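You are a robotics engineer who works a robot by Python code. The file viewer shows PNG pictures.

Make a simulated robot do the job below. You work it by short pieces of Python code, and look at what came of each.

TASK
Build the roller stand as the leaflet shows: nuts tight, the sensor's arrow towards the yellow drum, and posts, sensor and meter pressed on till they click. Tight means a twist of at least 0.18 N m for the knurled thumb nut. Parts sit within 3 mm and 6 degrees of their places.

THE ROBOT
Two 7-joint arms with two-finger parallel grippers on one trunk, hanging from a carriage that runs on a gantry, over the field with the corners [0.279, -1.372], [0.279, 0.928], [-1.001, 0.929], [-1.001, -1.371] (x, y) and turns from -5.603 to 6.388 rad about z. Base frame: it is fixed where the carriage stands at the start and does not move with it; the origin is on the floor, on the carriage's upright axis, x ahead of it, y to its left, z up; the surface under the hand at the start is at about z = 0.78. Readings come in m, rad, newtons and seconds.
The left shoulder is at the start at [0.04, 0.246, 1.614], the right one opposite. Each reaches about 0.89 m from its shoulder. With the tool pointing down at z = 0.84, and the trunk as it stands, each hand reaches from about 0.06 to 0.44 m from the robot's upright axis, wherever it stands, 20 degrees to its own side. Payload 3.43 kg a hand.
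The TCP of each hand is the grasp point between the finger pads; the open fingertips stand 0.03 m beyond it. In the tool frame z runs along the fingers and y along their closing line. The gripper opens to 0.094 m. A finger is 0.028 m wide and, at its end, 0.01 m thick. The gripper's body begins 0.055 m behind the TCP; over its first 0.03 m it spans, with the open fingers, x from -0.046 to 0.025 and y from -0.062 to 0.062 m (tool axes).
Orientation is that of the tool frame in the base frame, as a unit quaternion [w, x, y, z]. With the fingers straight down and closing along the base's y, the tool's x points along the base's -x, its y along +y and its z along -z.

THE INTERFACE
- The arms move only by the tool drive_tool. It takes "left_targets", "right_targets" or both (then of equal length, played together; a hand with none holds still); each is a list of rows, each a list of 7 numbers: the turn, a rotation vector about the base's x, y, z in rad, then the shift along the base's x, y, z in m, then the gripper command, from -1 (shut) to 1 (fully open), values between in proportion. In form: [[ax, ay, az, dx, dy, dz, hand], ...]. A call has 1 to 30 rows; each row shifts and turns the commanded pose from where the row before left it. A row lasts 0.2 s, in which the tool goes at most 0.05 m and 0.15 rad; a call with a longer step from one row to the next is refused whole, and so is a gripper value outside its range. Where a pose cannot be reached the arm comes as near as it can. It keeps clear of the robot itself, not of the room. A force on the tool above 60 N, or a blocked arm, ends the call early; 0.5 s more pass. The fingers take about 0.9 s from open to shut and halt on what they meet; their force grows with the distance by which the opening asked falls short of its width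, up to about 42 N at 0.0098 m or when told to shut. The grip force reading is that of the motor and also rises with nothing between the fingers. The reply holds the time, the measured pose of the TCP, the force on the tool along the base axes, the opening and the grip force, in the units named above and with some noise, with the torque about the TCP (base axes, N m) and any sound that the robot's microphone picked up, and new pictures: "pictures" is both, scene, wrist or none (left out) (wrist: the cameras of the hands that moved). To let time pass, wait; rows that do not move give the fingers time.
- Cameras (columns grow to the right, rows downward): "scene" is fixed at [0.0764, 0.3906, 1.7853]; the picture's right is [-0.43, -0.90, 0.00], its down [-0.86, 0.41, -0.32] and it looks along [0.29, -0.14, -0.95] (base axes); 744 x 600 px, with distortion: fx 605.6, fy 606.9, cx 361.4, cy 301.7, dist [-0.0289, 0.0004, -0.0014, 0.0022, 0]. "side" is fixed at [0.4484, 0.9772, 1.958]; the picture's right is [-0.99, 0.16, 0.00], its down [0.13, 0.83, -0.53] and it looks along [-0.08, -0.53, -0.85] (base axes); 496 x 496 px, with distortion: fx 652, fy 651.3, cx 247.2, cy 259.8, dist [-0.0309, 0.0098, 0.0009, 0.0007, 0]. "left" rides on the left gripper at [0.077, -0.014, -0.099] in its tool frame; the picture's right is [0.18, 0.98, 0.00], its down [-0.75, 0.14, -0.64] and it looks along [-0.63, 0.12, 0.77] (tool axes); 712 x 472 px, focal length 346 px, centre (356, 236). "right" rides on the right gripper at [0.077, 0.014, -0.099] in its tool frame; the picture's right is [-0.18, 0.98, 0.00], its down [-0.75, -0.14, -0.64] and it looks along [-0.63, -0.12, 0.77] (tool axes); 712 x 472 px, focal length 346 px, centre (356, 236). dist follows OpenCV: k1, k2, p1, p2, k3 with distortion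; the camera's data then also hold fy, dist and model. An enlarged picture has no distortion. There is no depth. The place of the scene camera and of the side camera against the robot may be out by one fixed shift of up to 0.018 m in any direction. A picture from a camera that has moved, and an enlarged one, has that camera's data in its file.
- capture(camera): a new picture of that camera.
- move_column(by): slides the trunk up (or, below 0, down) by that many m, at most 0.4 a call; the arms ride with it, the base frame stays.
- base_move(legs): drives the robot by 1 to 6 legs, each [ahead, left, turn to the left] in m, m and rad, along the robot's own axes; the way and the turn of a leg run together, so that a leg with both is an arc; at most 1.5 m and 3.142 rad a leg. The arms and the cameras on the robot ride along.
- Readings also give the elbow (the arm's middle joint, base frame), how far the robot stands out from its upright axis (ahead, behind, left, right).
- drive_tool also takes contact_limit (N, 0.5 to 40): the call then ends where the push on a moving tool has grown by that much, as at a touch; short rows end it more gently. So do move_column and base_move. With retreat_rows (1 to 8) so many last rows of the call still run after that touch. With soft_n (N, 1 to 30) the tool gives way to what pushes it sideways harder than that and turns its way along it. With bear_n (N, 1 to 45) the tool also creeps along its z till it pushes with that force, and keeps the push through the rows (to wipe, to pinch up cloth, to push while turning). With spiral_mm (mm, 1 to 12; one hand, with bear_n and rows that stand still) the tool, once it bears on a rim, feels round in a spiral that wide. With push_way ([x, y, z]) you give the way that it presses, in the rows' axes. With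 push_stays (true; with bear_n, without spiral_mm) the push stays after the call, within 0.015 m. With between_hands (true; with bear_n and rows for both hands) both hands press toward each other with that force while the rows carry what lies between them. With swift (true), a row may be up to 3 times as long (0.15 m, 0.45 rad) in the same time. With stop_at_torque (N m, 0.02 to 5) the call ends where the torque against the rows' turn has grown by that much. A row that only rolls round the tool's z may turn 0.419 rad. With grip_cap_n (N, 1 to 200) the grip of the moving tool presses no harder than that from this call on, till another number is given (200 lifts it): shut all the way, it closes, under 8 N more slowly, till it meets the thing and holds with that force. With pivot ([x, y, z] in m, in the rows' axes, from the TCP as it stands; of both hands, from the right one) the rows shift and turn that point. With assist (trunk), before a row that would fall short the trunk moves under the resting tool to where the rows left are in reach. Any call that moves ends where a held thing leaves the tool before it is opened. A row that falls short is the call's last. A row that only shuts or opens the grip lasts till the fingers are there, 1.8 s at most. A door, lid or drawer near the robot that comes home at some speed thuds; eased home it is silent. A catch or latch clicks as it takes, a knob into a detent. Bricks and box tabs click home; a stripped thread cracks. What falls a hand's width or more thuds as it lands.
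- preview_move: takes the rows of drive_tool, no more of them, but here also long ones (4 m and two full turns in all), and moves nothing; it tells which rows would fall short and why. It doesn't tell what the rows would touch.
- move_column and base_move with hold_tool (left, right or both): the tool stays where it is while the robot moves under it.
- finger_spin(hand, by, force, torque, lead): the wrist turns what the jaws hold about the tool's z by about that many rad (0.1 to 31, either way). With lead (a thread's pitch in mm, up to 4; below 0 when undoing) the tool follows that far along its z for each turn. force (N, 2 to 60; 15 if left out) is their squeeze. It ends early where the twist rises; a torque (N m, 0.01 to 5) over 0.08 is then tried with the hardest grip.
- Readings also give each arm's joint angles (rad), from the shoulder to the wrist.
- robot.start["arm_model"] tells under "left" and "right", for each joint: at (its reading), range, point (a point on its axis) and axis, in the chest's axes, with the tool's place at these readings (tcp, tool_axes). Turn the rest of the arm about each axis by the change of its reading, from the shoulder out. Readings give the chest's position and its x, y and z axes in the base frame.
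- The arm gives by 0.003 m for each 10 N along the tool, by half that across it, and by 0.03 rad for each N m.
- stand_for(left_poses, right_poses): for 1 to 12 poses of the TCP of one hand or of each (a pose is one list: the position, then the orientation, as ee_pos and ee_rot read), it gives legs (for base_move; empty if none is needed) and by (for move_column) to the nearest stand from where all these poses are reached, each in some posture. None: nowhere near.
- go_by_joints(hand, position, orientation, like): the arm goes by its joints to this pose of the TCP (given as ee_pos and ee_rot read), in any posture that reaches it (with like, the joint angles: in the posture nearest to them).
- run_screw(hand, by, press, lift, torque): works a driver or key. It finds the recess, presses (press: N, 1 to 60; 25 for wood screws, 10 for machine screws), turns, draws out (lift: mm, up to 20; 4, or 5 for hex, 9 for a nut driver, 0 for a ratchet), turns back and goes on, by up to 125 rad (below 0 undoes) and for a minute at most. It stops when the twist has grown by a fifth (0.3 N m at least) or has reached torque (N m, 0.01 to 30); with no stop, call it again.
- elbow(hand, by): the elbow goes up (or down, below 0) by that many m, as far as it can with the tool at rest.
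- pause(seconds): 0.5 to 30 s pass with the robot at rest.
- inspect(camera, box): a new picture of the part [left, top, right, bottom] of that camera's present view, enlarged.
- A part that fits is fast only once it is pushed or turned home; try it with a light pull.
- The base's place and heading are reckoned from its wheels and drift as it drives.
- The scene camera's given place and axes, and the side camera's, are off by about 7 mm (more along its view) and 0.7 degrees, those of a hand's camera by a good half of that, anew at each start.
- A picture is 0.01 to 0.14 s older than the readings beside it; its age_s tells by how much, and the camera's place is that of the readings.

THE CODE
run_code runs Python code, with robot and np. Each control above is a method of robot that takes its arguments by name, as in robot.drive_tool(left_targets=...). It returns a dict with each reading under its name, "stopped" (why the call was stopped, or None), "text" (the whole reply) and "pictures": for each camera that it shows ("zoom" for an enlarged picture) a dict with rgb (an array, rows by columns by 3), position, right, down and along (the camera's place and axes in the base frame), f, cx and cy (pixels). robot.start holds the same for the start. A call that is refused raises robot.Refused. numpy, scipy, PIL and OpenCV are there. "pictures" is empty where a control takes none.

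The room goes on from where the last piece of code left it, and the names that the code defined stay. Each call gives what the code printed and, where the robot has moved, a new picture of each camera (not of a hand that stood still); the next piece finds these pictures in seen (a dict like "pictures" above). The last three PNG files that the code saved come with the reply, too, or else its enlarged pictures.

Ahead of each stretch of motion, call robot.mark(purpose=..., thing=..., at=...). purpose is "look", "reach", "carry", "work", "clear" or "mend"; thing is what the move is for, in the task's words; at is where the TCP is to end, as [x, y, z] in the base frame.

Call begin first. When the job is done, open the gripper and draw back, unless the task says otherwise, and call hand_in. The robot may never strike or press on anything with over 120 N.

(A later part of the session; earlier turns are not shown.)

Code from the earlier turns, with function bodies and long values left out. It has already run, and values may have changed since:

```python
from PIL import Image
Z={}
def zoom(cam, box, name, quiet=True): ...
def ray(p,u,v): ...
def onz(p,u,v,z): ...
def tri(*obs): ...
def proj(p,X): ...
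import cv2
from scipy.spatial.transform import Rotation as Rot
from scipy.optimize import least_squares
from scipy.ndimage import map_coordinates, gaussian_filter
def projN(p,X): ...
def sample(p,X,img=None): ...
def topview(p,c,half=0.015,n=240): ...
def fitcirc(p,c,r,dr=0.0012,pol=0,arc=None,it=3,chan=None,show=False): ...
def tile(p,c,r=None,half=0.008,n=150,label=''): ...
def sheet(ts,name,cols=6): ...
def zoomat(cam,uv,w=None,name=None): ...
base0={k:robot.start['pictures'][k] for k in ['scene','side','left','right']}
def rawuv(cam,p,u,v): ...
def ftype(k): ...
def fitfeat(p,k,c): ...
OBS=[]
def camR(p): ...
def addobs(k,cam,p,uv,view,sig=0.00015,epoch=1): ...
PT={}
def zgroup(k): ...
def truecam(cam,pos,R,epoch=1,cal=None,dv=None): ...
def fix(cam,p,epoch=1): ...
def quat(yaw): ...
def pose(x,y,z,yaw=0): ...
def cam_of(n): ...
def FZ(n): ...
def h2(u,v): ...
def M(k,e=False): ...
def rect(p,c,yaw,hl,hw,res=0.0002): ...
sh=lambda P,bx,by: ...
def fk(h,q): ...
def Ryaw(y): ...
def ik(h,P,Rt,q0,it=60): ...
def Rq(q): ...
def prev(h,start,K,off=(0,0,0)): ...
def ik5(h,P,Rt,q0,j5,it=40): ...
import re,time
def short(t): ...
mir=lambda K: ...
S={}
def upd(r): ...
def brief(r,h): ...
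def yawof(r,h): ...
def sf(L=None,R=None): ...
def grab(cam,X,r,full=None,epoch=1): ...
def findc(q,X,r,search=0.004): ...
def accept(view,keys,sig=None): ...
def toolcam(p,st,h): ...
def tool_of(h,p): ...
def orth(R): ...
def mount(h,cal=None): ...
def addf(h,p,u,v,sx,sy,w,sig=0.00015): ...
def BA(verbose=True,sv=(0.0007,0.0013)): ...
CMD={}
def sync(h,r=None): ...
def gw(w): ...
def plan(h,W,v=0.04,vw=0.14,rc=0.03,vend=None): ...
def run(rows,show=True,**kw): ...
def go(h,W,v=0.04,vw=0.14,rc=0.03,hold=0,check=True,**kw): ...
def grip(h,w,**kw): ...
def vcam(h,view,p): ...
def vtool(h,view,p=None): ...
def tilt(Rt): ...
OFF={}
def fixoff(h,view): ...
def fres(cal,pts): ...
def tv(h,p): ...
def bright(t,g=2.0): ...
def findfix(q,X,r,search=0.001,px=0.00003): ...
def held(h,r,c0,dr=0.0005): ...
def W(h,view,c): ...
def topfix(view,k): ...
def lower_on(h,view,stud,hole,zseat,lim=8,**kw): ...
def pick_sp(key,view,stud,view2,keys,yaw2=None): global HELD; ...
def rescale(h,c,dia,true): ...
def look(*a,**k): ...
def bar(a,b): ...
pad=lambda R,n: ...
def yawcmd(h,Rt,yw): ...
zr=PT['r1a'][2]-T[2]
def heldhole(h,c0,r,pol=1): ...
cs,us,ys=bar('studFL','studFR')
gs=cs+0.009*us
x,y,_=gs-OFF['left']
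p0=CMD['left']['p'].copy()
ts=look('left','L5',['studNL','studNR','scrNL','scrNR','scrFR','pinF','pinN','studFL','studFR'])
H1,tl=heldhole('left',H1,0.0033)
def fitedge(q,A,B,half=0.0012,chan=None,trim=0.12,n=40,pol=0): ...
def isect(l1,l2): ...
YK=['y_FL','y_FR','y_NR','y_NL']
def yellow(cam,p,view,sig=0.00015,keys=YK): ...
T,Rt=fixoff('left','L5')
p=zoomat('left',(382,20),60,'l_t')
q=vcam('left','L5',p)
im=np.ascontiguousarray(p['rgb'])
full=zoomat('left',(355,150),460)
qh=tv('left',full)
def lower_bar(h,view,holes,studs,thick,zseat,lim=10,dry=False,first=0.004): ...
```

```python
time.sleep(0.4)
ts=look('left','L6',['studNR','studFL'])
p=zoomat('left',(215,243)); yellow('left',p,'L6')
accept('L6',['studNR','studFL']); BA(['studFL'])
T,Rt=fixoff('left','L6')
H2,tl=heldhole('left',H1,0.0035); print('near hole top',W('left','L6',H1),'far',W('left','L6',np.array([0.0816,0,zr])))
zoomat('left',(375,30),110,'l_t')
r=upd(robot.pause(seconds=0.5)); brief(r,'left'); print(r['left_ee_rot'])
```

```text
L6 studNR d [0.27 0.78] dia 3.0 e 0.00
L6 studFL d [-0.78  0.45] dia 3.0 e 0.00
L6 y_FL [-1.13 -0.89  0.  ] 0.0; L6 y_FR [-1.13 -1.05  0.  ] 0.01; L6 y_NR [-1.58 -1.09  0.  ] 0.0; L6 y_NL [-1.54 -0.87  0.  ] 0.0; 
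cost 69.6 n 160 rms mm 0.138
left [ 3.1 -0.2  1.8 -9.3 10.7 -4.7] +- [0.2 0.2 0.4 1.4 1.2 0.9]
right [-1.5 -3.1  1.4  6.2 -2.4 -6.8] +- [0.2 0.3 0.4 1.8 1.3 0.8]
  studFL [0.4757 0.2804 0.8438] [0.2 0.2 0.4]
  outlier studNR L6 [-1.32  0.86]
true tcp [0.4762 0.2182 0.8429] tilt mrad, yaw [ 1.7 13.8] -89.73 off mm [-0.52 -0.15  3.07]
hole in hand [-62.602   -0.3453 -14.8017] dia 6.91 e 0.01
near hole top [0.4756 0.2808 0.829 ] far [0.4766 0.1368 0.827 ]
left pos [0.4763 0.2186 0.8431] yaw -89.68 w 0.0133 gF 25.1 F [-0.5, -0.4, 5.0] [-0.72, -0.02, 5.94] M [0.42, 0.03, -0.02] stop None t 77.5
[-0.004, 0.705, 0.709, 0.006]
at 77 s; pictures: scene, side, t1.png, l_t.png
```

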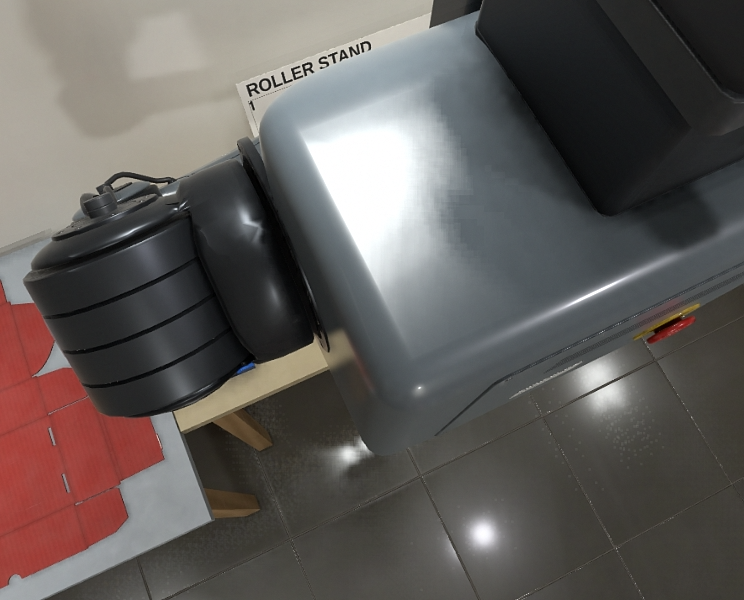

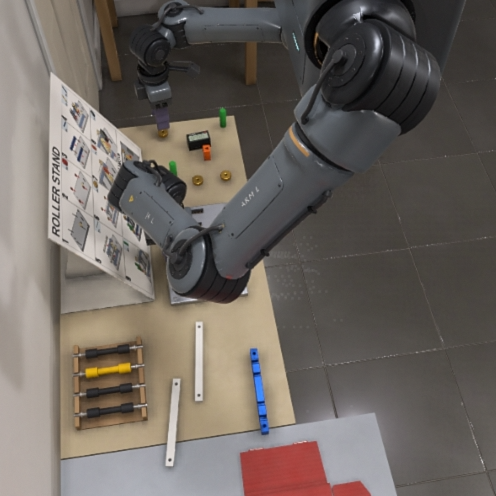

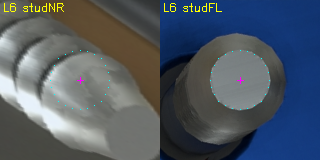

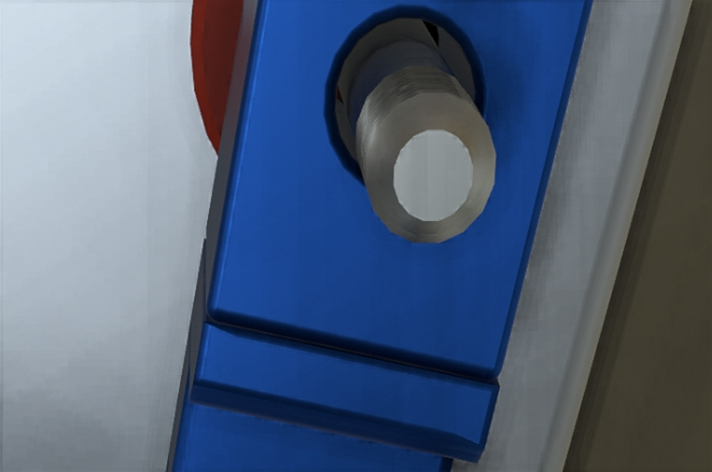

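```python
OBS[:]=[o for o in OBS if not(o['view']=='L6' and o['k']=='studNR')]
robot.mark(purpose='clear',thing='rail',at=[0.476,0.218,0.89])
r=grip('left',0.030)
ts=look('left','L7',['studFL'],name='t2')
p=zoomat('left',(215,243)); yellow('left',p,'L7'); accept('L7',['studFL']); BA(['studFL'])
T,Rt=fixoff('left','L7')
full=zoomat('left',(355,150),460,'l_t'); q=vcam('left','L7',full)
Image.fromarray(np.vstack([bright(rect(q,np.array([0.4758,0.2282,z]),np.pi/2,0.07,0.012,0.00014),1.5) for z in(0.825,0.829)])).save('t1.png')
```

```text
left pos [0.4762 0.2184 0.843 ] yaw -89.68 w 0.0304 gF 0.1 F [0.4, 0.6, 0.5] [0.0, -0.37, -0.21] M [-0.02, -0.03, 0.03] stop None t 78.6
   >> left joints allow a turn about the tool's z of: [4.538, -4.712]
L7 studFL d [-0.69  0.24] dia 3.0 e 0.00
L7 y_FL [-1.27 -0.63  0.  ] 0.6; L7 y_FR [-2.56 -0.74  0.  ] 0.02; L7 y_NR [-1.37 -0.84  0.  ] 0.01; L7 y_NL [-1.19 -0.63  0.  ] 0.0; 
cost 72.7 n 164 rms mm 0.128
left [ 3.  -0.2  1.9 -9.1 11.  -4.6] +- [0.2 0.2 0.4 1.4 1.2 0.9]
right [-1.5 -3.1  1.4  6.3 -2.3 -6.7] +- [0.2 0.3 0.4 1.8 1.3 0.8]
  studFL [0.4757 0.2804 0.844 ] [0.2 0.2 0.4]
  outlier y_FR L7 [1.37 0.15]
true tcp [0.4762 0.2179 0.8426] tilt mrad, yaw [ 2.  15.7] -89.7 off mm [-0.52 -0.37  2.81]
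at 79 s; pictures: scene, left, side, t2.png, l_t.png, t1.png
```

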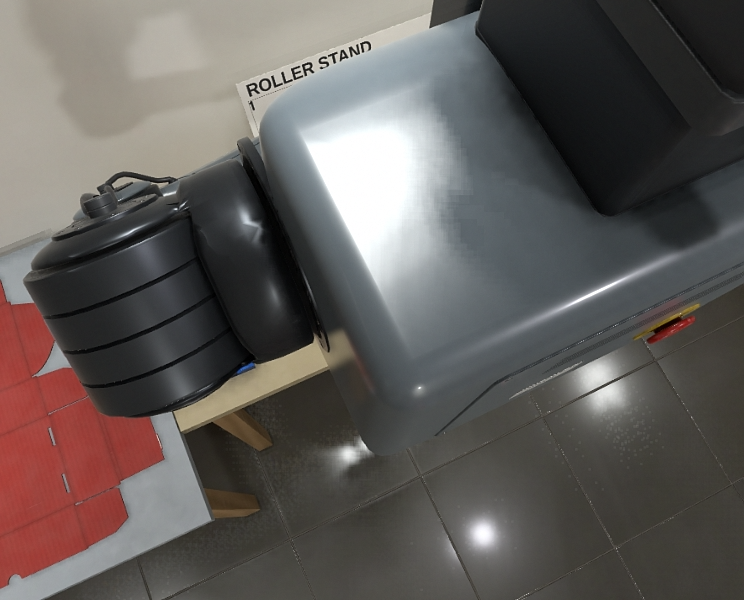

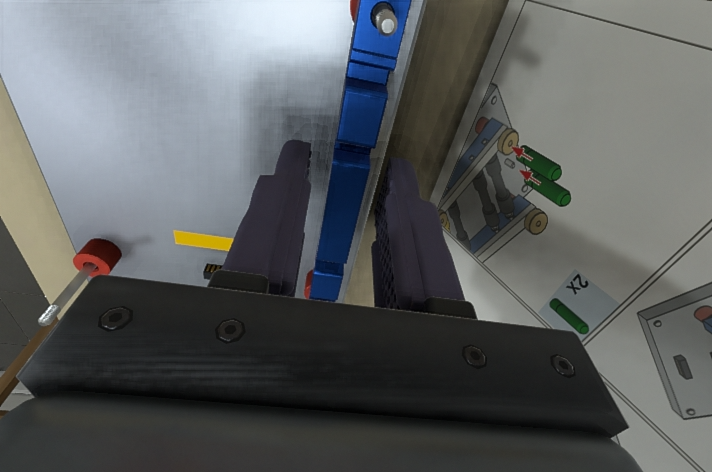

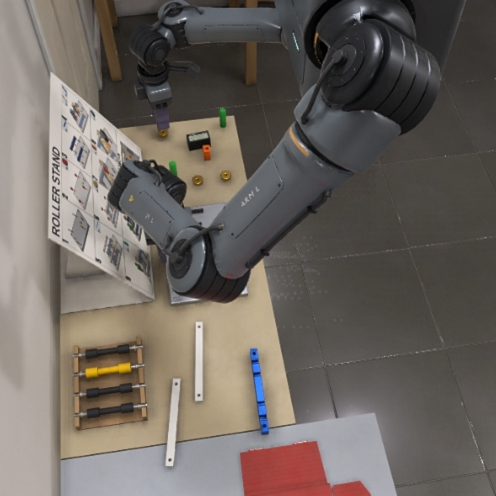

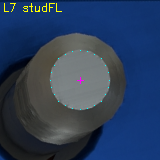

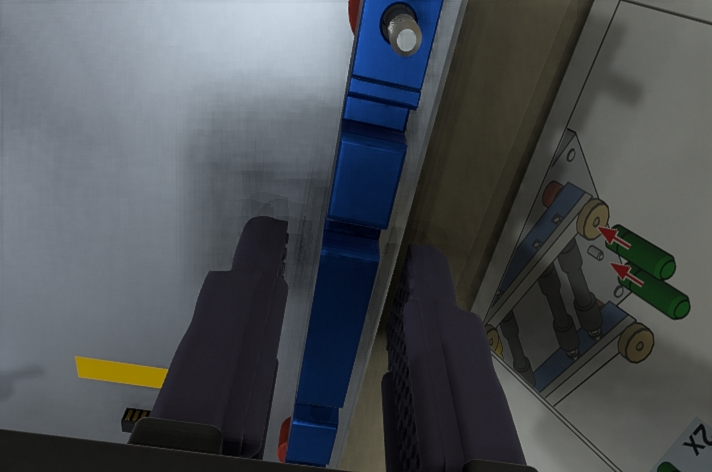

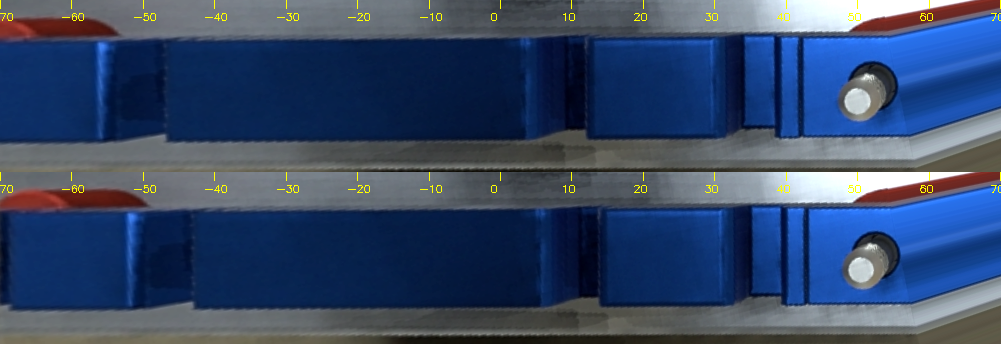

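```python
OBS[:]=[o for o in OBS if not(o['view']=='L7' and o['k'] in('y_FR','y_FL'))]
c,u,yw=bar('r2a','r2b'); g=c+0.009*u; p0=CMD['left']['p'].copy(); print(g,yw)
robot.mark(purpose='reach',thing='rail',at=[float(g[0]),float(g[1]),0.814])
r=go('left',[(p0[0],p0[1],0.892),(g[0]+0.005,g[1]-0.02,0.885,yw),(g[0],g[1],0.846)],rc=0.02)
print(r['left_ee_rot'],CMD['left'])
ts=look('left','L8',['r2a','r2b','s2a','s2b','s1b','s1a'])
zoom('side',[145,190,265,310],'si_t')
```

```text
[0.3457 0.5372 0.799 ] -91.67483664181186
left pos [0.3449 0.537  0.8464] yaw -91.62 w 0.0304 gF 0.1 F [0.6, 0.5, -1.1]  M [-0.01, 0.01, 0.01] stop None t 81.4
   >> left joints allow a turn about the tool's z of: [3.665, -2.793]
[0.0, 0.717, 0.697, 0.001] {'p': array([0.3457, 0.5372, 0.846 ]), 'yaw': np.float64(-1.6000277406275585), 'g': np.float64(-0.36305732484076436)}
L8 r2b d [-2.07 -0.7 ] dia 6.4 e 0.05
L8 s2a d [-1.79 -0.74] dia 6.1 e 0.03
L8 s2b d [ 1.25 -1.25] dia 5.9 e 0.18
L8 s1b d [-1.84 -0.81] dia 6.1 e 0.05
at 81 s; pictures: scene, left, side, t1.png, si_t.png
```

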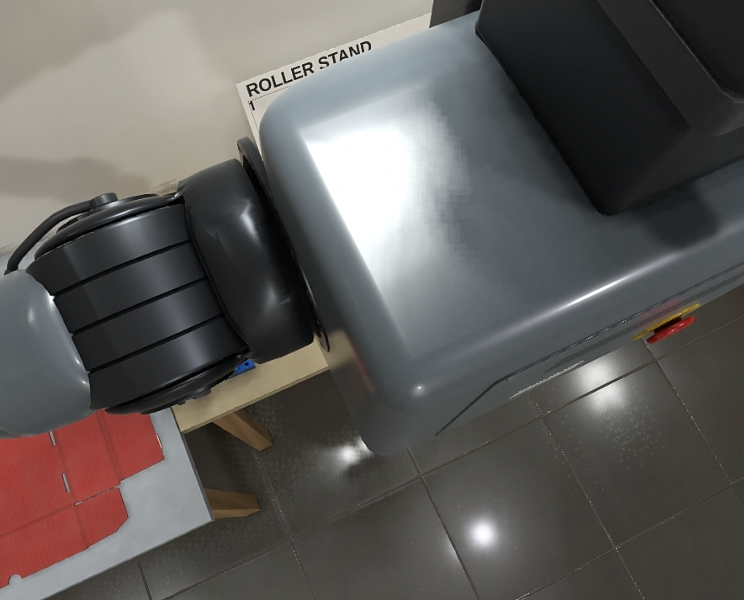

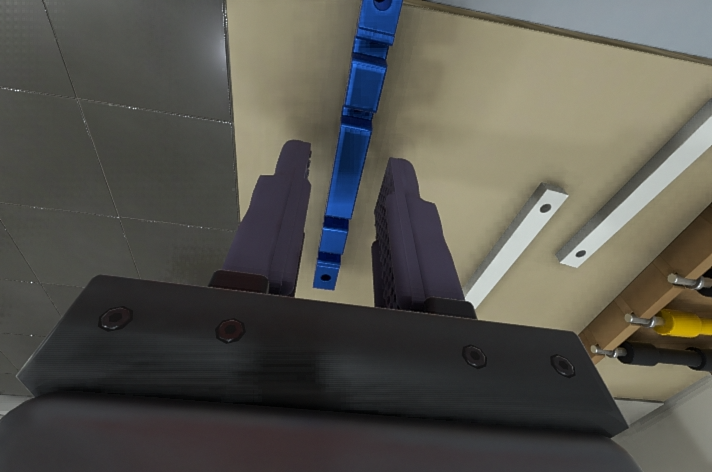

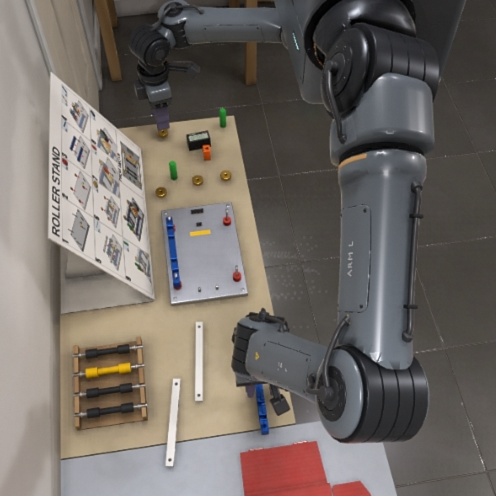

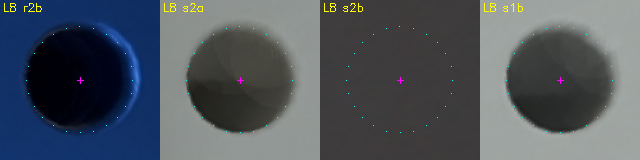

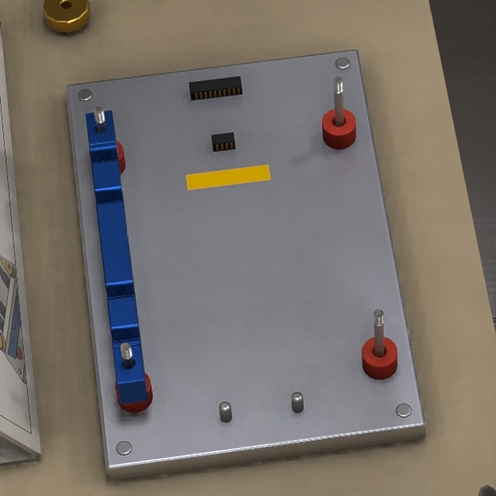

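```python
q=fix('side',Z['si_t']); cs,us,ys=bar('studFL','studFR')
Image.fromarray(np.vstack([bright(rect(q,np.r_[cs[:2],z],np.pi/2,0.1,0.018,0.0002),1.3) for z in(0.825,0.828)])).save('t1.png')
for k in['studNL','studNR']:
    X=np.r_[PT[k][:2],0.806]; p=zoomat('side',proj(fix('side',base0['side']),X)); qq=fix('side',p); c,rr,e=fitcirc(qq,X,0.0089,0.001)
    o,d=ray(qq,*proj(qq,c)); print(k,(c-X)*1e3,rr,'top z',c[2]+(X[1]-c[1])*d[2]/d[1])
print(M('se_botNL'),M('me_botNL'),M('s2_botNa'),M('r1_botNa'),PT['s2a'],PT['r2a'],PT['sp3'],PT['nut3'])
```

```text
studNL [-0.2808 -0.502   0.    ] 0.008969768718773767 top z 0.8068353948807598
studNR [ 0.4119 -0.5317  0.    ] 0.008965220642783826 top z 0.8067325473428263
[ 0.3642 -0.063   0.7793] [ 0.3581 -0.1059  0.7792] [0.4538 0.5314 0.7796] [0.3918 0.5567 0.7791] [0.4593 0.5194 0.7868] [0.3476 0.6003 0.799 ] [0.3858 0.0578 0.7924] [0.4026 0.0007 0.7917]
at 81 s; pictures: t1.png
```

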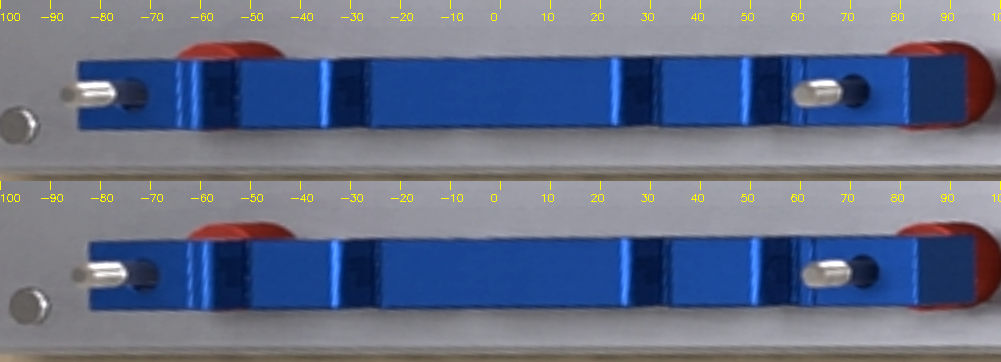

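```python
ZT=0.7792; ZP=0.7931
accept('L8',['r2b','s2a','s1b']); BA(['r2'])
T,Rt=fixoff('left','L8')
c,u,yw=bar('r2a','r2b'); g=c+0.009*u
t=np.r_[g[:2],ZT+0.0348]-OFF['left']; yc=yawcmd('left',Rt,yw)
r=go('left',[(t[0],t[1],t[2]+0.018,yc),t],v=0.02,rc=0.005)
r=grip('left',-1)
ts=look('left','L9',['s2a','s1b'],name='t2'); accept('L9',['s2a','s1b']); BA(False)
T,Rt=fixoff('left','L9'); zr=PT['r2a'][2]-T[2]
H1,tl=heldhole('left',[-0.063,0,zr],0.0033)
assert 0.012<r['left_width']<0.015
cs,us,ys=bar('studNL','studNR'); gs=cs+0.009*us
x,y,_=gs-OFF['left']; p0=CMD['left']['p'].copy()
robot.mark(purpose='carry',thing='rail',at=[x,y,0.842])
r=go('left',[(p0[0],p0[1],0.897),(x,y+0.03,0.897,yawcmd('left',Rt,ys)),(x,y,0.888)],rc=0.025)
ts=look('left','L10',['studFL','studFR','scrFL','scrFR','pinF','pinN'])
H1,tl=heldhole('left',H1,0.0033); sheet(ts+[tl],'t1',5)
```

```text
cost 63.3 n 165 rms mm 0.101
left [ 3.  -0.2  1.8 -9.1 11.2 -5. ] +- [0.2 0.2 0.3 1.4 1.1 0.8]
right [-1.6 -3.1  1.3  6.  -1.9 -7. ] +- [0.2 0.3 0.3 1.8 1.2 0.8]
  r2a [0.3473 0.6003 0.7991] [0.4 0.3 0.4]
  r2b [0.3431 0.4561 0.7991] [0.3 0.3 0.4]
  view L8 [ 1.44  0.38 -0.14  0.19 -0.52  1.16]
true tcp [0.3436 0.5369 0.8463] tilt mrad, yaw [-0.4  3.9] -91.72 off mm [-2.18 -0.24  0.25]
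left pos [0.3486 0.5363 0.8146] yaw -91.62 w 0.0304 gF 0.2 F [-0.3, 0.1, 0.3]  M [0.01, 0.03, 0.03] stop None t 82.3
   >> left joints allow a turn about the tool's z of: [3.665, -4.887]
left pos [0.3484 0.5363 0.8144] yaw -91.78 w 0.0133 gF 25.0 F [-0.8, 0.4, -0.1] [-0.09, 0.12, 0.21] M [0.12, 0.0, 0.0] stop None t 84.0
   >> left joints allow a turn about the tool's z of: [3.665, -4.887]
L9 s2a d [-0.64  0.55] dia 6.1 e 0.03
L9 s1b d [-1.01  0.7 ] dia 6.1 e 0.05
true tcp [0.3465 0.5367 0.8137] tilt mrad, yaw [0.5 2.8] -91.73 off mm [-1.12 -0.63 -0.04]
hole in hand [-63.5726  -0.3204 -14.6989] dia 6.76 e 0.05
left pos [0.3523 0.2174 0.8886] yaw -89.84 w 0.0133 gF 24.6 F [0.2, -0.4, -0.9]  M [-0.01, -0.01, -0.02] stop None t 86.9
   >> left joints allow a turn about the tool's z of: [4.887, -1.745]
L10 scrFR d [0.49 2.  ] dia 8.1 e 0.10
L10 studFL d [0.73 1.82] dia 3.0 e 0.00
L10 studFR d [0.67 1.73] dia 3.0 e 0.00
hole in hand [-63.5227  -0.3056 -14.6989] dia 6.89 e 0.06
at 87 s; pictures: scene, left, side, t2.png, t1.png
```

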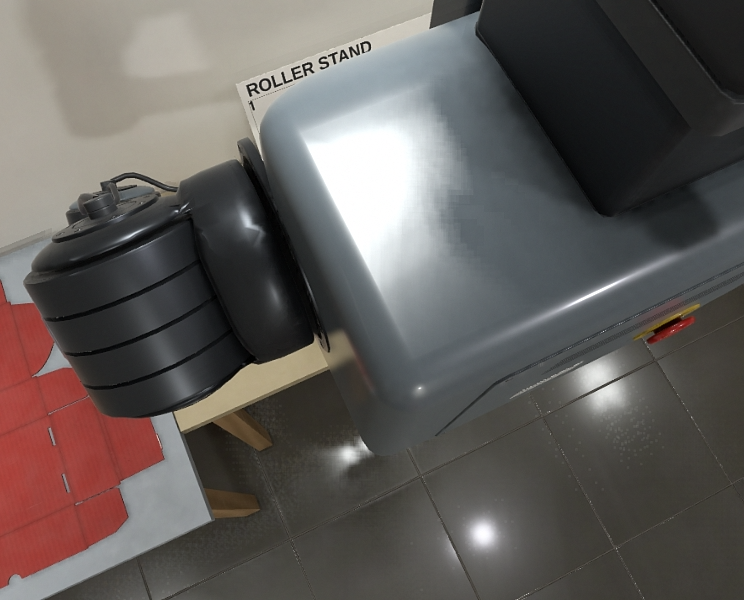

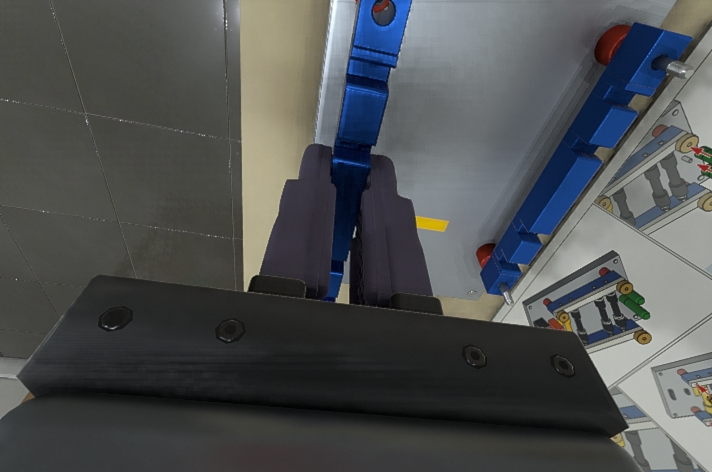

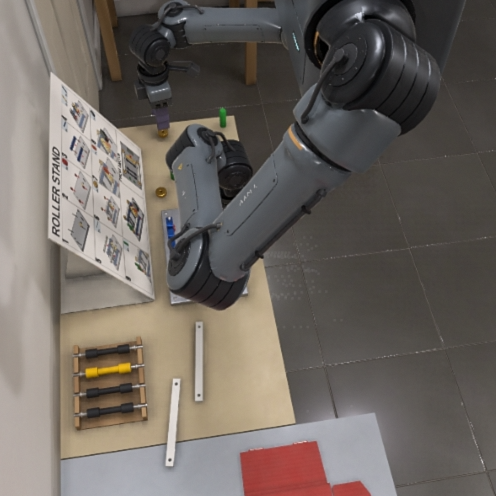

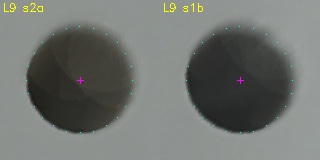

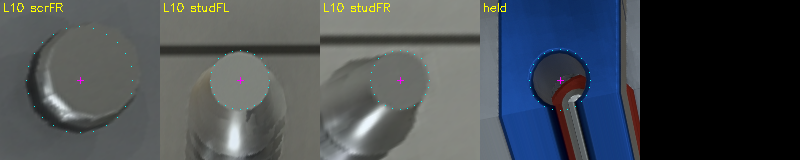

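```python
def yellow_end(cam,p,view,end='F',frac=0.3,sig=0.00015):
    q=fix(cam,p); o={'F':'N','N':'F'}[end]; z=PT['y_FL'][2]; P={k:np.r_[PT['y_'+k][:2],z] for k in('FL','FR','NL','NR')}
    ch=(1,0.6,-1.6); e0=fitedge(q,P[end+'L'],P[end+'R'],0.003,chan=ch,trim=0.3)
    for s in 'LR':
        A=P[end+s]; B=A+(P[o+s]-A)*frac; e=fitedge(q,A,B,0.003,chan=ch,trim=0.2); X=isect(e0,e)
        addobs('y_'+end+s,cam,p,proj(q,X),view,sig); print(view,end+s,((X-A)*1e3).round(2),round(e[2],2),round(e0[2],2))
p=zoomat('left',(432,225)); yellow_end('left',p,'L10','F',0.35)
accept('L10',['studFL','studFR']); accept('L10',['scrFR'],0.0004); BA(['studN'])
T,Rt=fixoff('left','L10')
qh=tv('left',zoomat('left',(355,150),460)); print(fitedge(qh,[-0.066,0.007,zr],[0.03,0.007,zr],0.0008,chan=(-1,0,1),trim=0.02,n=80))
holes=[(-0.0635,-0.0003,zr),(0.0806,-0.00005,zr)]
lower_bar('left','L10',holes,['studNL','studNR'],0.020,0.8072,dry=True)
```

```text
L10 FL [0.41 1.95 0.  ] 0.0 0.02
L10 FR [0.49 1.95 0.  ] 0.0 0.02
cost 67.2 n 172 rms mm 0.099
left [ 3.  -0.2  2.  -9.6 11.1 -4.9] +- [0.2 0.2 0.3 1.3 1.1 0.8]
right [-1.6 -3.1  1.4  6.1 -1.9 -6.9] +- [0.2 0.3 0.3 1.8 1.2 0.8]
  studNL [0.3514 0.2802 0.844 ] [0.2 0.2 0.3]
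  studNR [0.3515 0.136  0.844 ] [0.2 0.2 0.3]
  view L10 [-0.37 -1.42 -0.1  -1.04  0.21 -0.48]
  view L8 [ 1.5   0.51 -0.18  0.32 -0.53  1.15]
true tcp [0.3514 0.2165 0.8888] tilt mrad, yaw [0.4 3.2] -89.82 off mm [-1.12 -0.99  0.76]
(array([-0.018 ,  0.0065, -0.0147]), array([1.    , 0.0015, 0.    ]), 0.09939553943445387)
now [array([  0.5 ,  -0.  , -10.29]), array([-0.1 , -0.02, -9.77])] -> shift [ 0.23 -0.01] yaw -0.24
at 87 s; pictures: 497_zoom.png, 499_zoom.png
```

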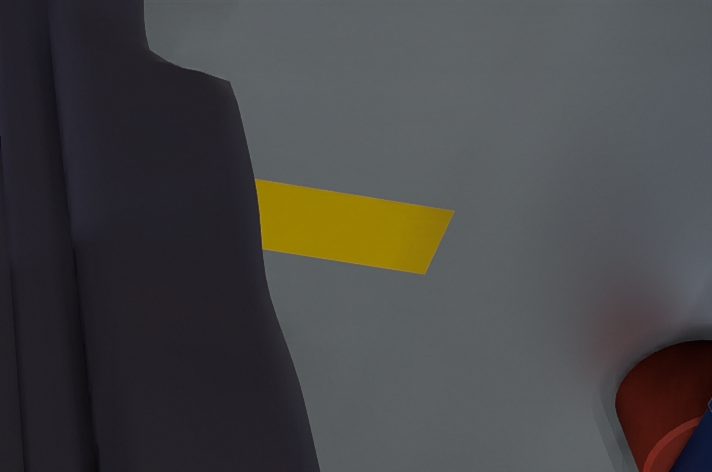

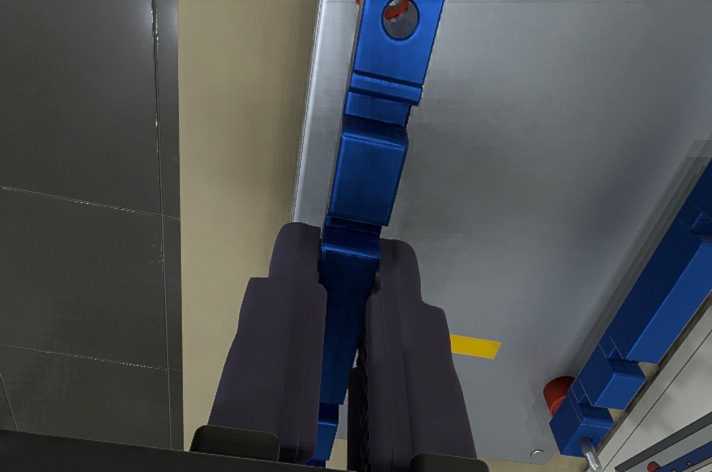

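```python
r=lower_bar('left','L10',holes,['studNL','studNR'],0.020,0.8073)
if r['left_ee_pos'][2]<0.846:
    robot.mark(purpose='clear',thing='rail',at=[0.352,0.217,0.89])
    r=grip('left',0.030)
for i in range(4): print(i,M('d%dn'%i),M('d%df'%i),(M('d%dn'%i)+M('d%df'%i))/2)
```

```text
now [array([  0.5 ,  -0.  , -10.29]), array([-0.1 , -0.02, -9.77])] -> shift [ 0.23 -0.01] yaw -0.24
left pos [0.3533 0.2157 0.8432] yaw -89.92 w 0.0133 gF 24.6 F [-0.6, -0.1, -1.3]  M [-0.01, 0.0, -0.07] stop None t 89.5
   >> left joints allow a turn about the tool's z of: [4.887, -4.887]
left pos [0.354  0.2179 0.8426] yaw -89.92 w 0.03 gF 0.1 F [-0.8, 0.0, 0.3] [-0.32, 0.02, -0.36] M [-0.03, 0.01, 0.01] stop None t 90.2
   >> left joints allow a turn about the tool's z of: [4.887, -4.887]
0 [0.5562 0.4087 0.7977] [0.6908 0.4082 0.7985] [0.6235 0.4084 0.7981]
1 [0.5561 0.4482 0.7968] [0.6909 0.4485 0.7983] [0.6235 0.4484 0.7976]
2 [0.5562 0.4891 0.7972] [0.6912 0.489  0.7975] [0.6237 0.489  0.7974]
3 [0.5561 0.5287 0.7967] [0.691  0.5287 0.7973] [0.6236 0.5287 0.797 ]
at 90 s; pictures: scene, left, side
```

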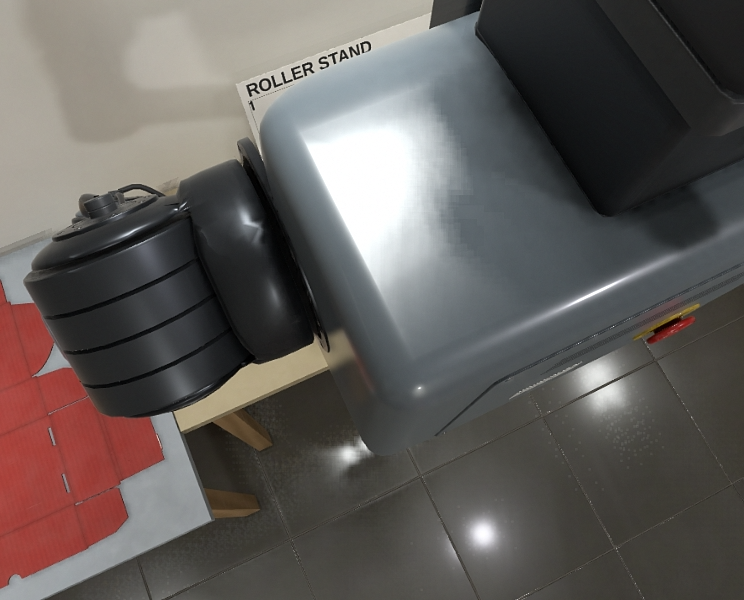

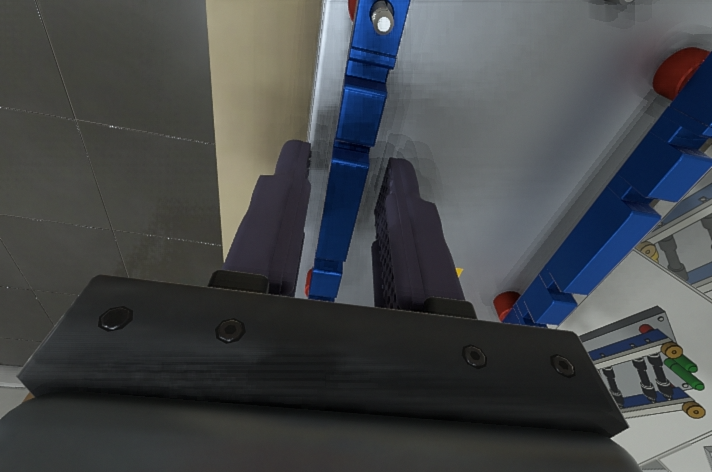

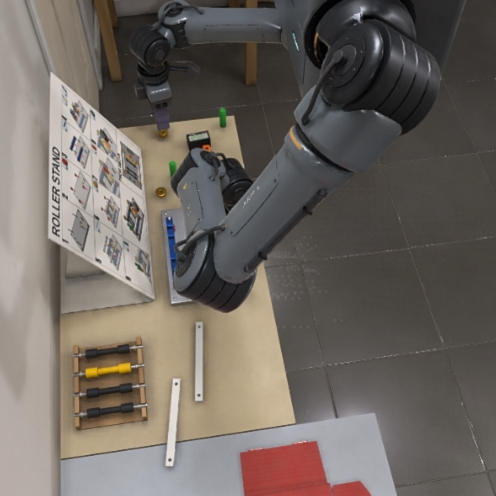

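```python
DC={i:np.r_[((M('d%dn'%i)+M('d%df'%i))/2)[:2],0.7975] for i in range(4)}
p0=CMD['left']['p'].copy(); d=DC[1]
print(prev('left',S,[(p0[0],p0[1],.892,-90),(.44,.42,.89,-40),(d[0],d[1],.87,0),(d[0],d[1],.822,0),(d[0],d[1],.89,0),(.43,.41,.89,0),(.414,.28,.89,0),(.414,.153,.89,0),(.414,.153,.848,0)]))
robot.mark(purpose='reach',thing='yellow drum',at=[float(d[0]),float(d[1]),0.823])
r=go('left',[(p0[0],p0[1],0.893),(0.45,0.42,0.89,-35),(d[0],d[1],0.885,0,0.026),(d[0],d[1],0.85)],rc=0.03)
print(r['left_joint angles'],r['left_elbow'])
ts=look('left','L11',['s1a','s1b','s2a','s2b'])
zoom('side',[145,190,265,310],'si_t')
```

```text
every row is in reach
left pos [0.6235 0.4491 0.8517] yaw -0.00 w 0.0264 gF 0.0 F [0.3, -0.5, 0.3]  M [-0.04, 0.01, -0.02] stop None t 93.7
   >> left joints allow a turn about the tool's z of: [5.585, -3.84]
[0.757, 0.579, -1.328, 1.175, -1.047, -0.49, 1.943] [0.4251, 0.6084, 1.2504]
at 94 s; pictures: scene, left, side, si_t.png
```

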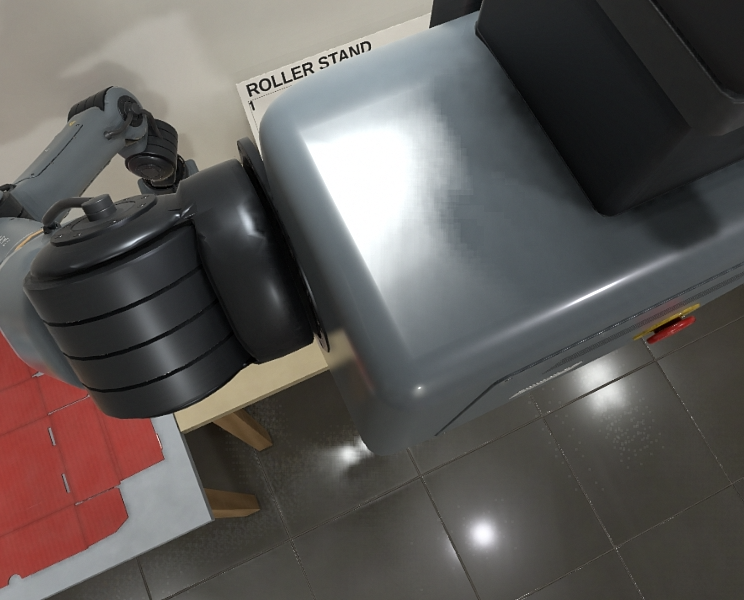

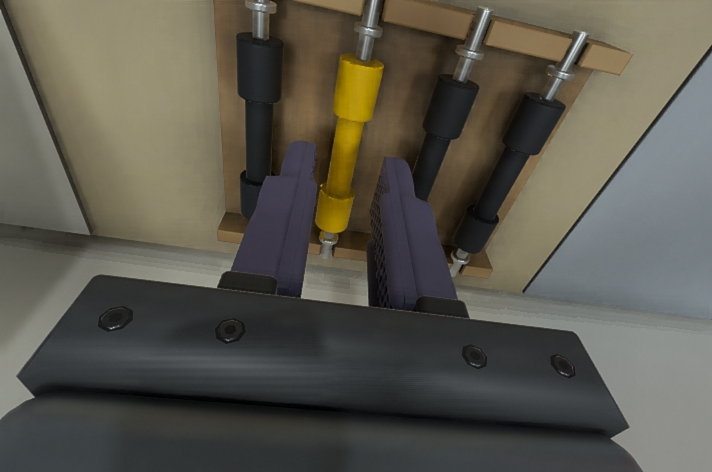

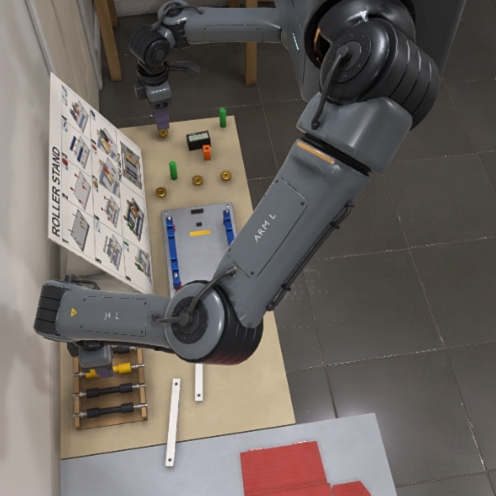

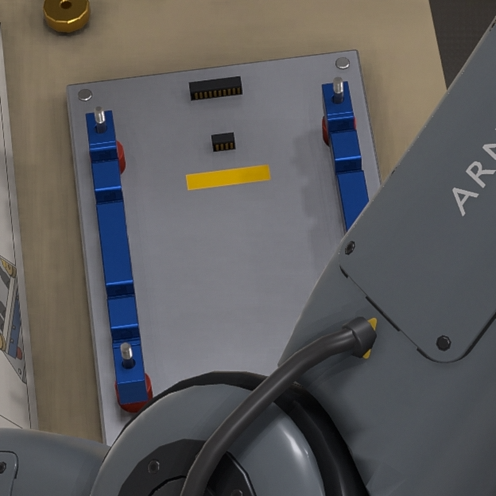

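```python
def drumview(h,z,name='t1',gain=1.4):
    qh=tv(h,zoomat(h,(350,135),410))
    Image.fromarray(bright(rect(qh,np.array([0,0,z]),0,0.075,0.016,0.00013),gain)).save(name+'.png')
    ys=[]
    for xa,xb,rad in[(-0.040,-0.024,0.009),(-0.050,-0.045,0.003),(-0.014,0.0,0.006),(0.026,0.040,0.009)]:
        e=[fitedge(qh,[xa,s*rad,z],[xb,s*rad,z],0.0025,trim=0.05) for s in(1,-1)]
        print('x %.0f: y %.2f dia %.2f'%((xa+xb)*500,(e[0][0][1]+e[1][0][1])*500,(e[0][0][1]-e[1][0][1])*1e3),round(e[0][2],2),round(e[1][2],2))
    return qh
T,Rt=vtool('left','none'); print(T,tilt(Rt),CMD['left'])
qh=drumview('left',0.7975-0.8512)
```

```text
[0.6232 0.4489 0.8521] (array([-1.6, -3.5]), -0.01) {'p': array([0.6235, 0.4484, 0.85  ]), 'yaw': np.float64(0.0), 'g': np.float64(-0.44798301486199577)}
x -32: y -0.83 dia 18.03 0.03 0.04
x -48: y 0.31 dia 3.62 0.02 0.0
x -7: y -0.84 dia 12.04 0.04 0.04
x 33: y -0.71 dia 18.20 0.05 0.06
at 94 s; pictures: t1.png
```

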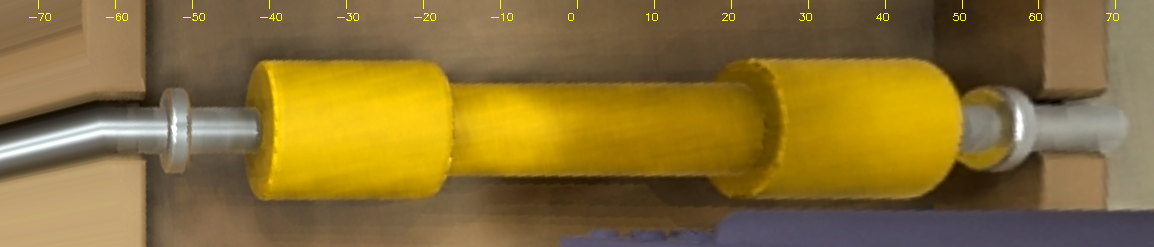

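```python
p0=CMD['left']['p'].copy(); t=p0+[0.0009,-0.0008,-0.028]
r=go('left',[(t[0],t[1],t[2]+0.016),t],v=0.02,rc=0.005)
r=grip('left',-1,grip_cap_n=25)
time.sleep(0.4); qh=drumview('left',-0.025)
```

```text
left pos [0.6239 0.4468 0.8235] yaw -0.11 w 0.0264 gF 0.1 F [0.0, -0.2, 0.5]  M [0.02, 0.02, -0.01] stop None t 94.5
   >> left joints allow a turn about the tool's z of: [5.585, -3.665]
left pos [0.6231 0.4485 0.824 ] yaw -0.11 w 0.0107 gF 22.3 F [0.1, 0.2, 0.1] [0.05, 0.25, -0.21] M [0.01, 0.01, 0.01] stop None t 96.2
   >> left joints allow a turn about the tool's z of: [5.585, -3.665]
x -32: y -0.12 dia 18.10 0.01 0.03
x -48: y 0.99 dia 3.56 0.02 0.02
x -7: y -0.05 dia 11.49 0.18 0.21
x 33: y -1.29 dia 15.96 0.07 0.3
at 96 s; pictures: scene, left, side, t1.png
```

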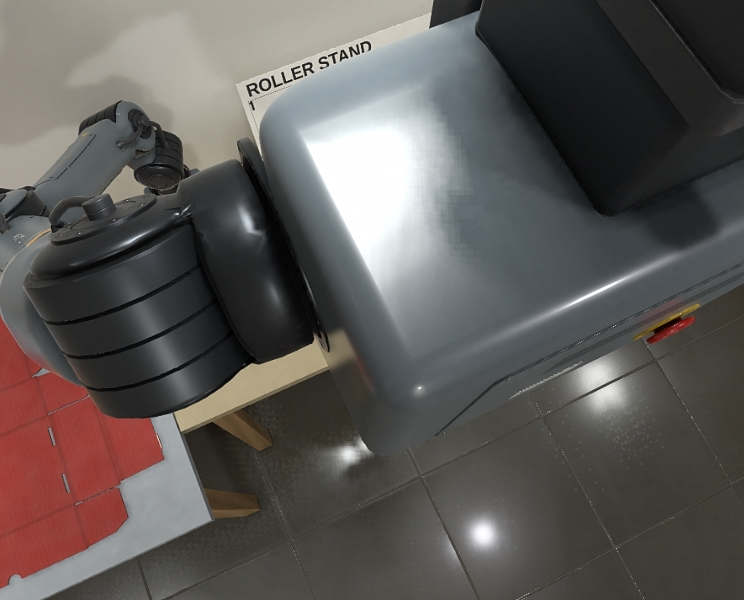

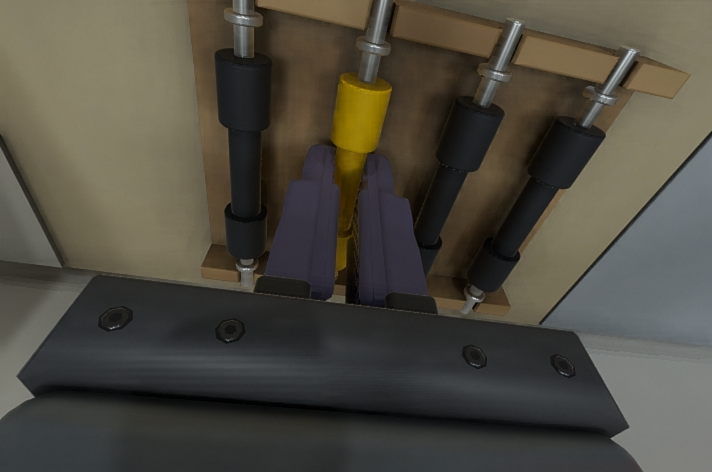

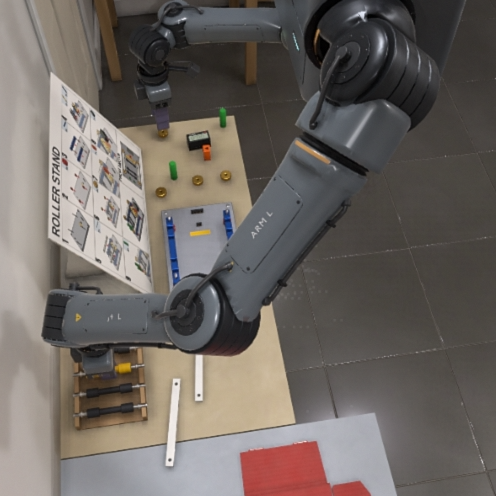

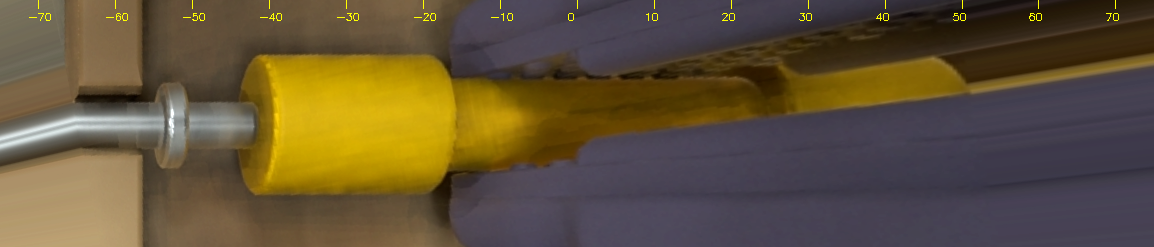

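```python
CEN=np.mean([PT[k] for k in('studFL','studFR','studNL','studNR')],0); print(CEN)
SL=[CEN[1]+o for o in(-0.055,-0.029,0.029,0.055)]
def carry_drum(ys,thing):
    p0=CMD['left']['p'].copy(); x=CEN[0]+0.0008; y=ys+0.0008
    robot.mark(purpose='carry',thing=thing,at=[float(x),float(y),0.849])
    r=go('left',[(p0[0],p0[1],0.885),(0.45,max(0.40,p0[1]-0.06),0.892),(x,0.31,0.892),(x,y,0.89),(x,y,0.866)],rc=0.04)
    print(r['left_joint angles'],r['left_elbow']); return r
r=carry_drum(SL[0],'yellow drum')
ts=look('left','L12',['studFL','studFR','studNR','studNL','scrFR','scrNR','pinF','pinN'],name='t2')
qh=drumview('left',-0.025)
```

```text
[0.4136 0.2082 0.844 ]
left pos [0.4135 0.1532 0.867 ] yaw -0.12 w 0.0106 gF 25.0 F [-0.4, 0.1, -1.0]  M [0.01, 0.02, -0.03] stop None t 99.6
   >> left joints allow a turn about the tool's z of: [6.283, -3.142]
[0.559, 0.08, -1.475, 1.384, -1.262, -0.972, 2.658] [0.3907, 0.4464, 1.1752]
L12 scrFR d [-1.15  0.68] dia 8.2 e 0.08
L12 studFL d [-1.   -0.01] dia 3.0 e 0.00
L12 studFR d [-1.18  0.32] dia 3.0 e 0.00
L12 pinF d [-0.66 -0.04] dia 3.0 e 0.00
L12 pinN d [-0.54  0.23] dia 3.0 e 0.00
x -32: y -0.13 dia 17.99 0.01 0.01
x -48: y 0.00 dia 1.00 0.01 0.0
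x -7: y 0.64 dia 12.90 0.27 0.09
x 33: y -1.31 dia 16.08 0.12 0.15
at 100 s; pictures: scene, left, side, t2.png, t1.png
```

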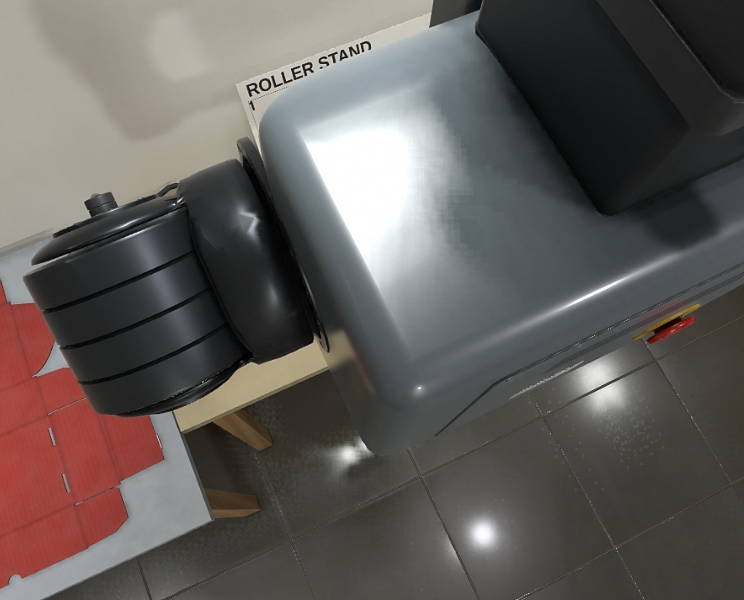

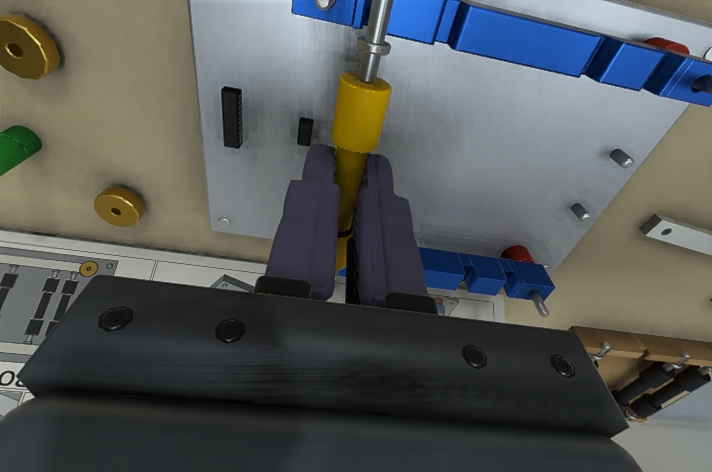

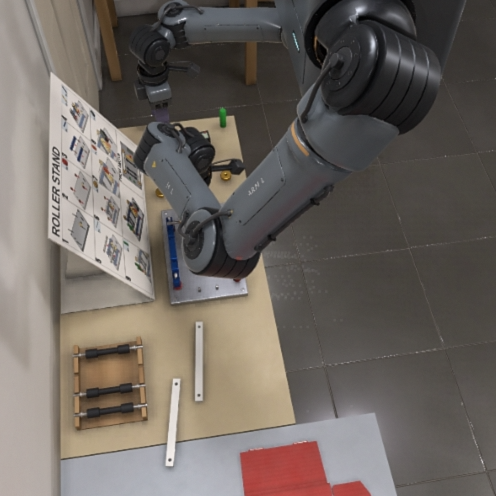

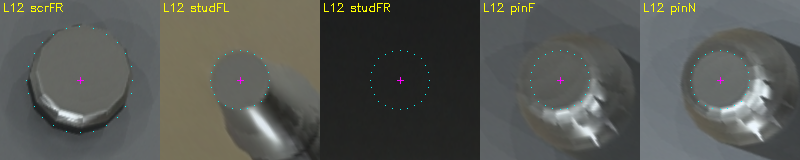

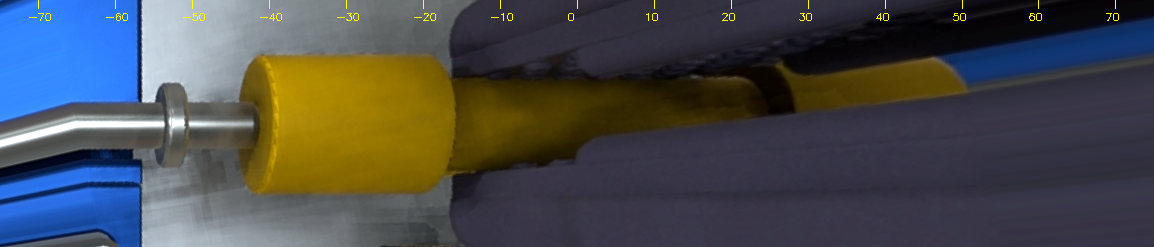

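```python
look('left','L12',['s2b','nut2'],name='t2')
accept('L12',['studFL','scrFR','pinF','pinN','s2b']); accept('L12',['nut2'],0.0005); BA(False)
T,Rt=fixoff('left','L12'); ZR=0.8268
qn=vcam('left','L12',zoomat('left',(490,60),440)); qf=vcam('left','L12',zoomat('left',(480,270),200))
Image.fromarray(np.vstack([bright(rect(qn,np.array([PT['studNL'][0],CEN[1],ZR]),np.pi/2,0.085,0.012,0.00014),1.3),bright(rect(qf,np.array([PT['studFL'][0],CEN[1],ZR]),np.pi/2,0.085,0.012,0.00014),1.3)])).save('t1.png')
en=fitedge(qn,[0.3585,CEN[1]-0.022,ZR],[0.3585,CEN[1]+0.022,ZR],0.002,chan=(1,0,-1)); print('near inner',en)
ef=fitedge(qf,[0.4828,CEN[1]+0.0,ZR],[0.4828,CEN[1]+0.022,ZR],0.002,chan=(1,0,-1)); print('far outer',ef)
print('collar',W('left','L12',np.array([-0.0529,-0.0001,-0.025])),'far collar',W('left','L12',np.array([0.0531,0,-0.025])))
```

```text
L12 s2b d [-0.88  0.11] dia 6.2 e 0.05
L12 nut2 d [-1.08  0.85] dia 24.5 e 0.10
true tcp [0.4134 0.1533 0.8663] tilt mrad, yaw [-4.5  0.7] -0.08 off mm [-1.05 -0.66  0.32]
near inner (array([0.3585, 0.2082, 0.8268]), array([-0.0014,  1.    ,  0.    ]), 0.01506936324566268)
far outer (array([0.4826, 0.2192, 0.8268]), array([-0.0048,  1.    ,  0.    ]), 0.036678383278121146)
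collar [0.3604 0.1533 0.8416] far collar [0.4664 0.1533 0.8411]
at 100 s; pictures: t2.png, t1.png
```

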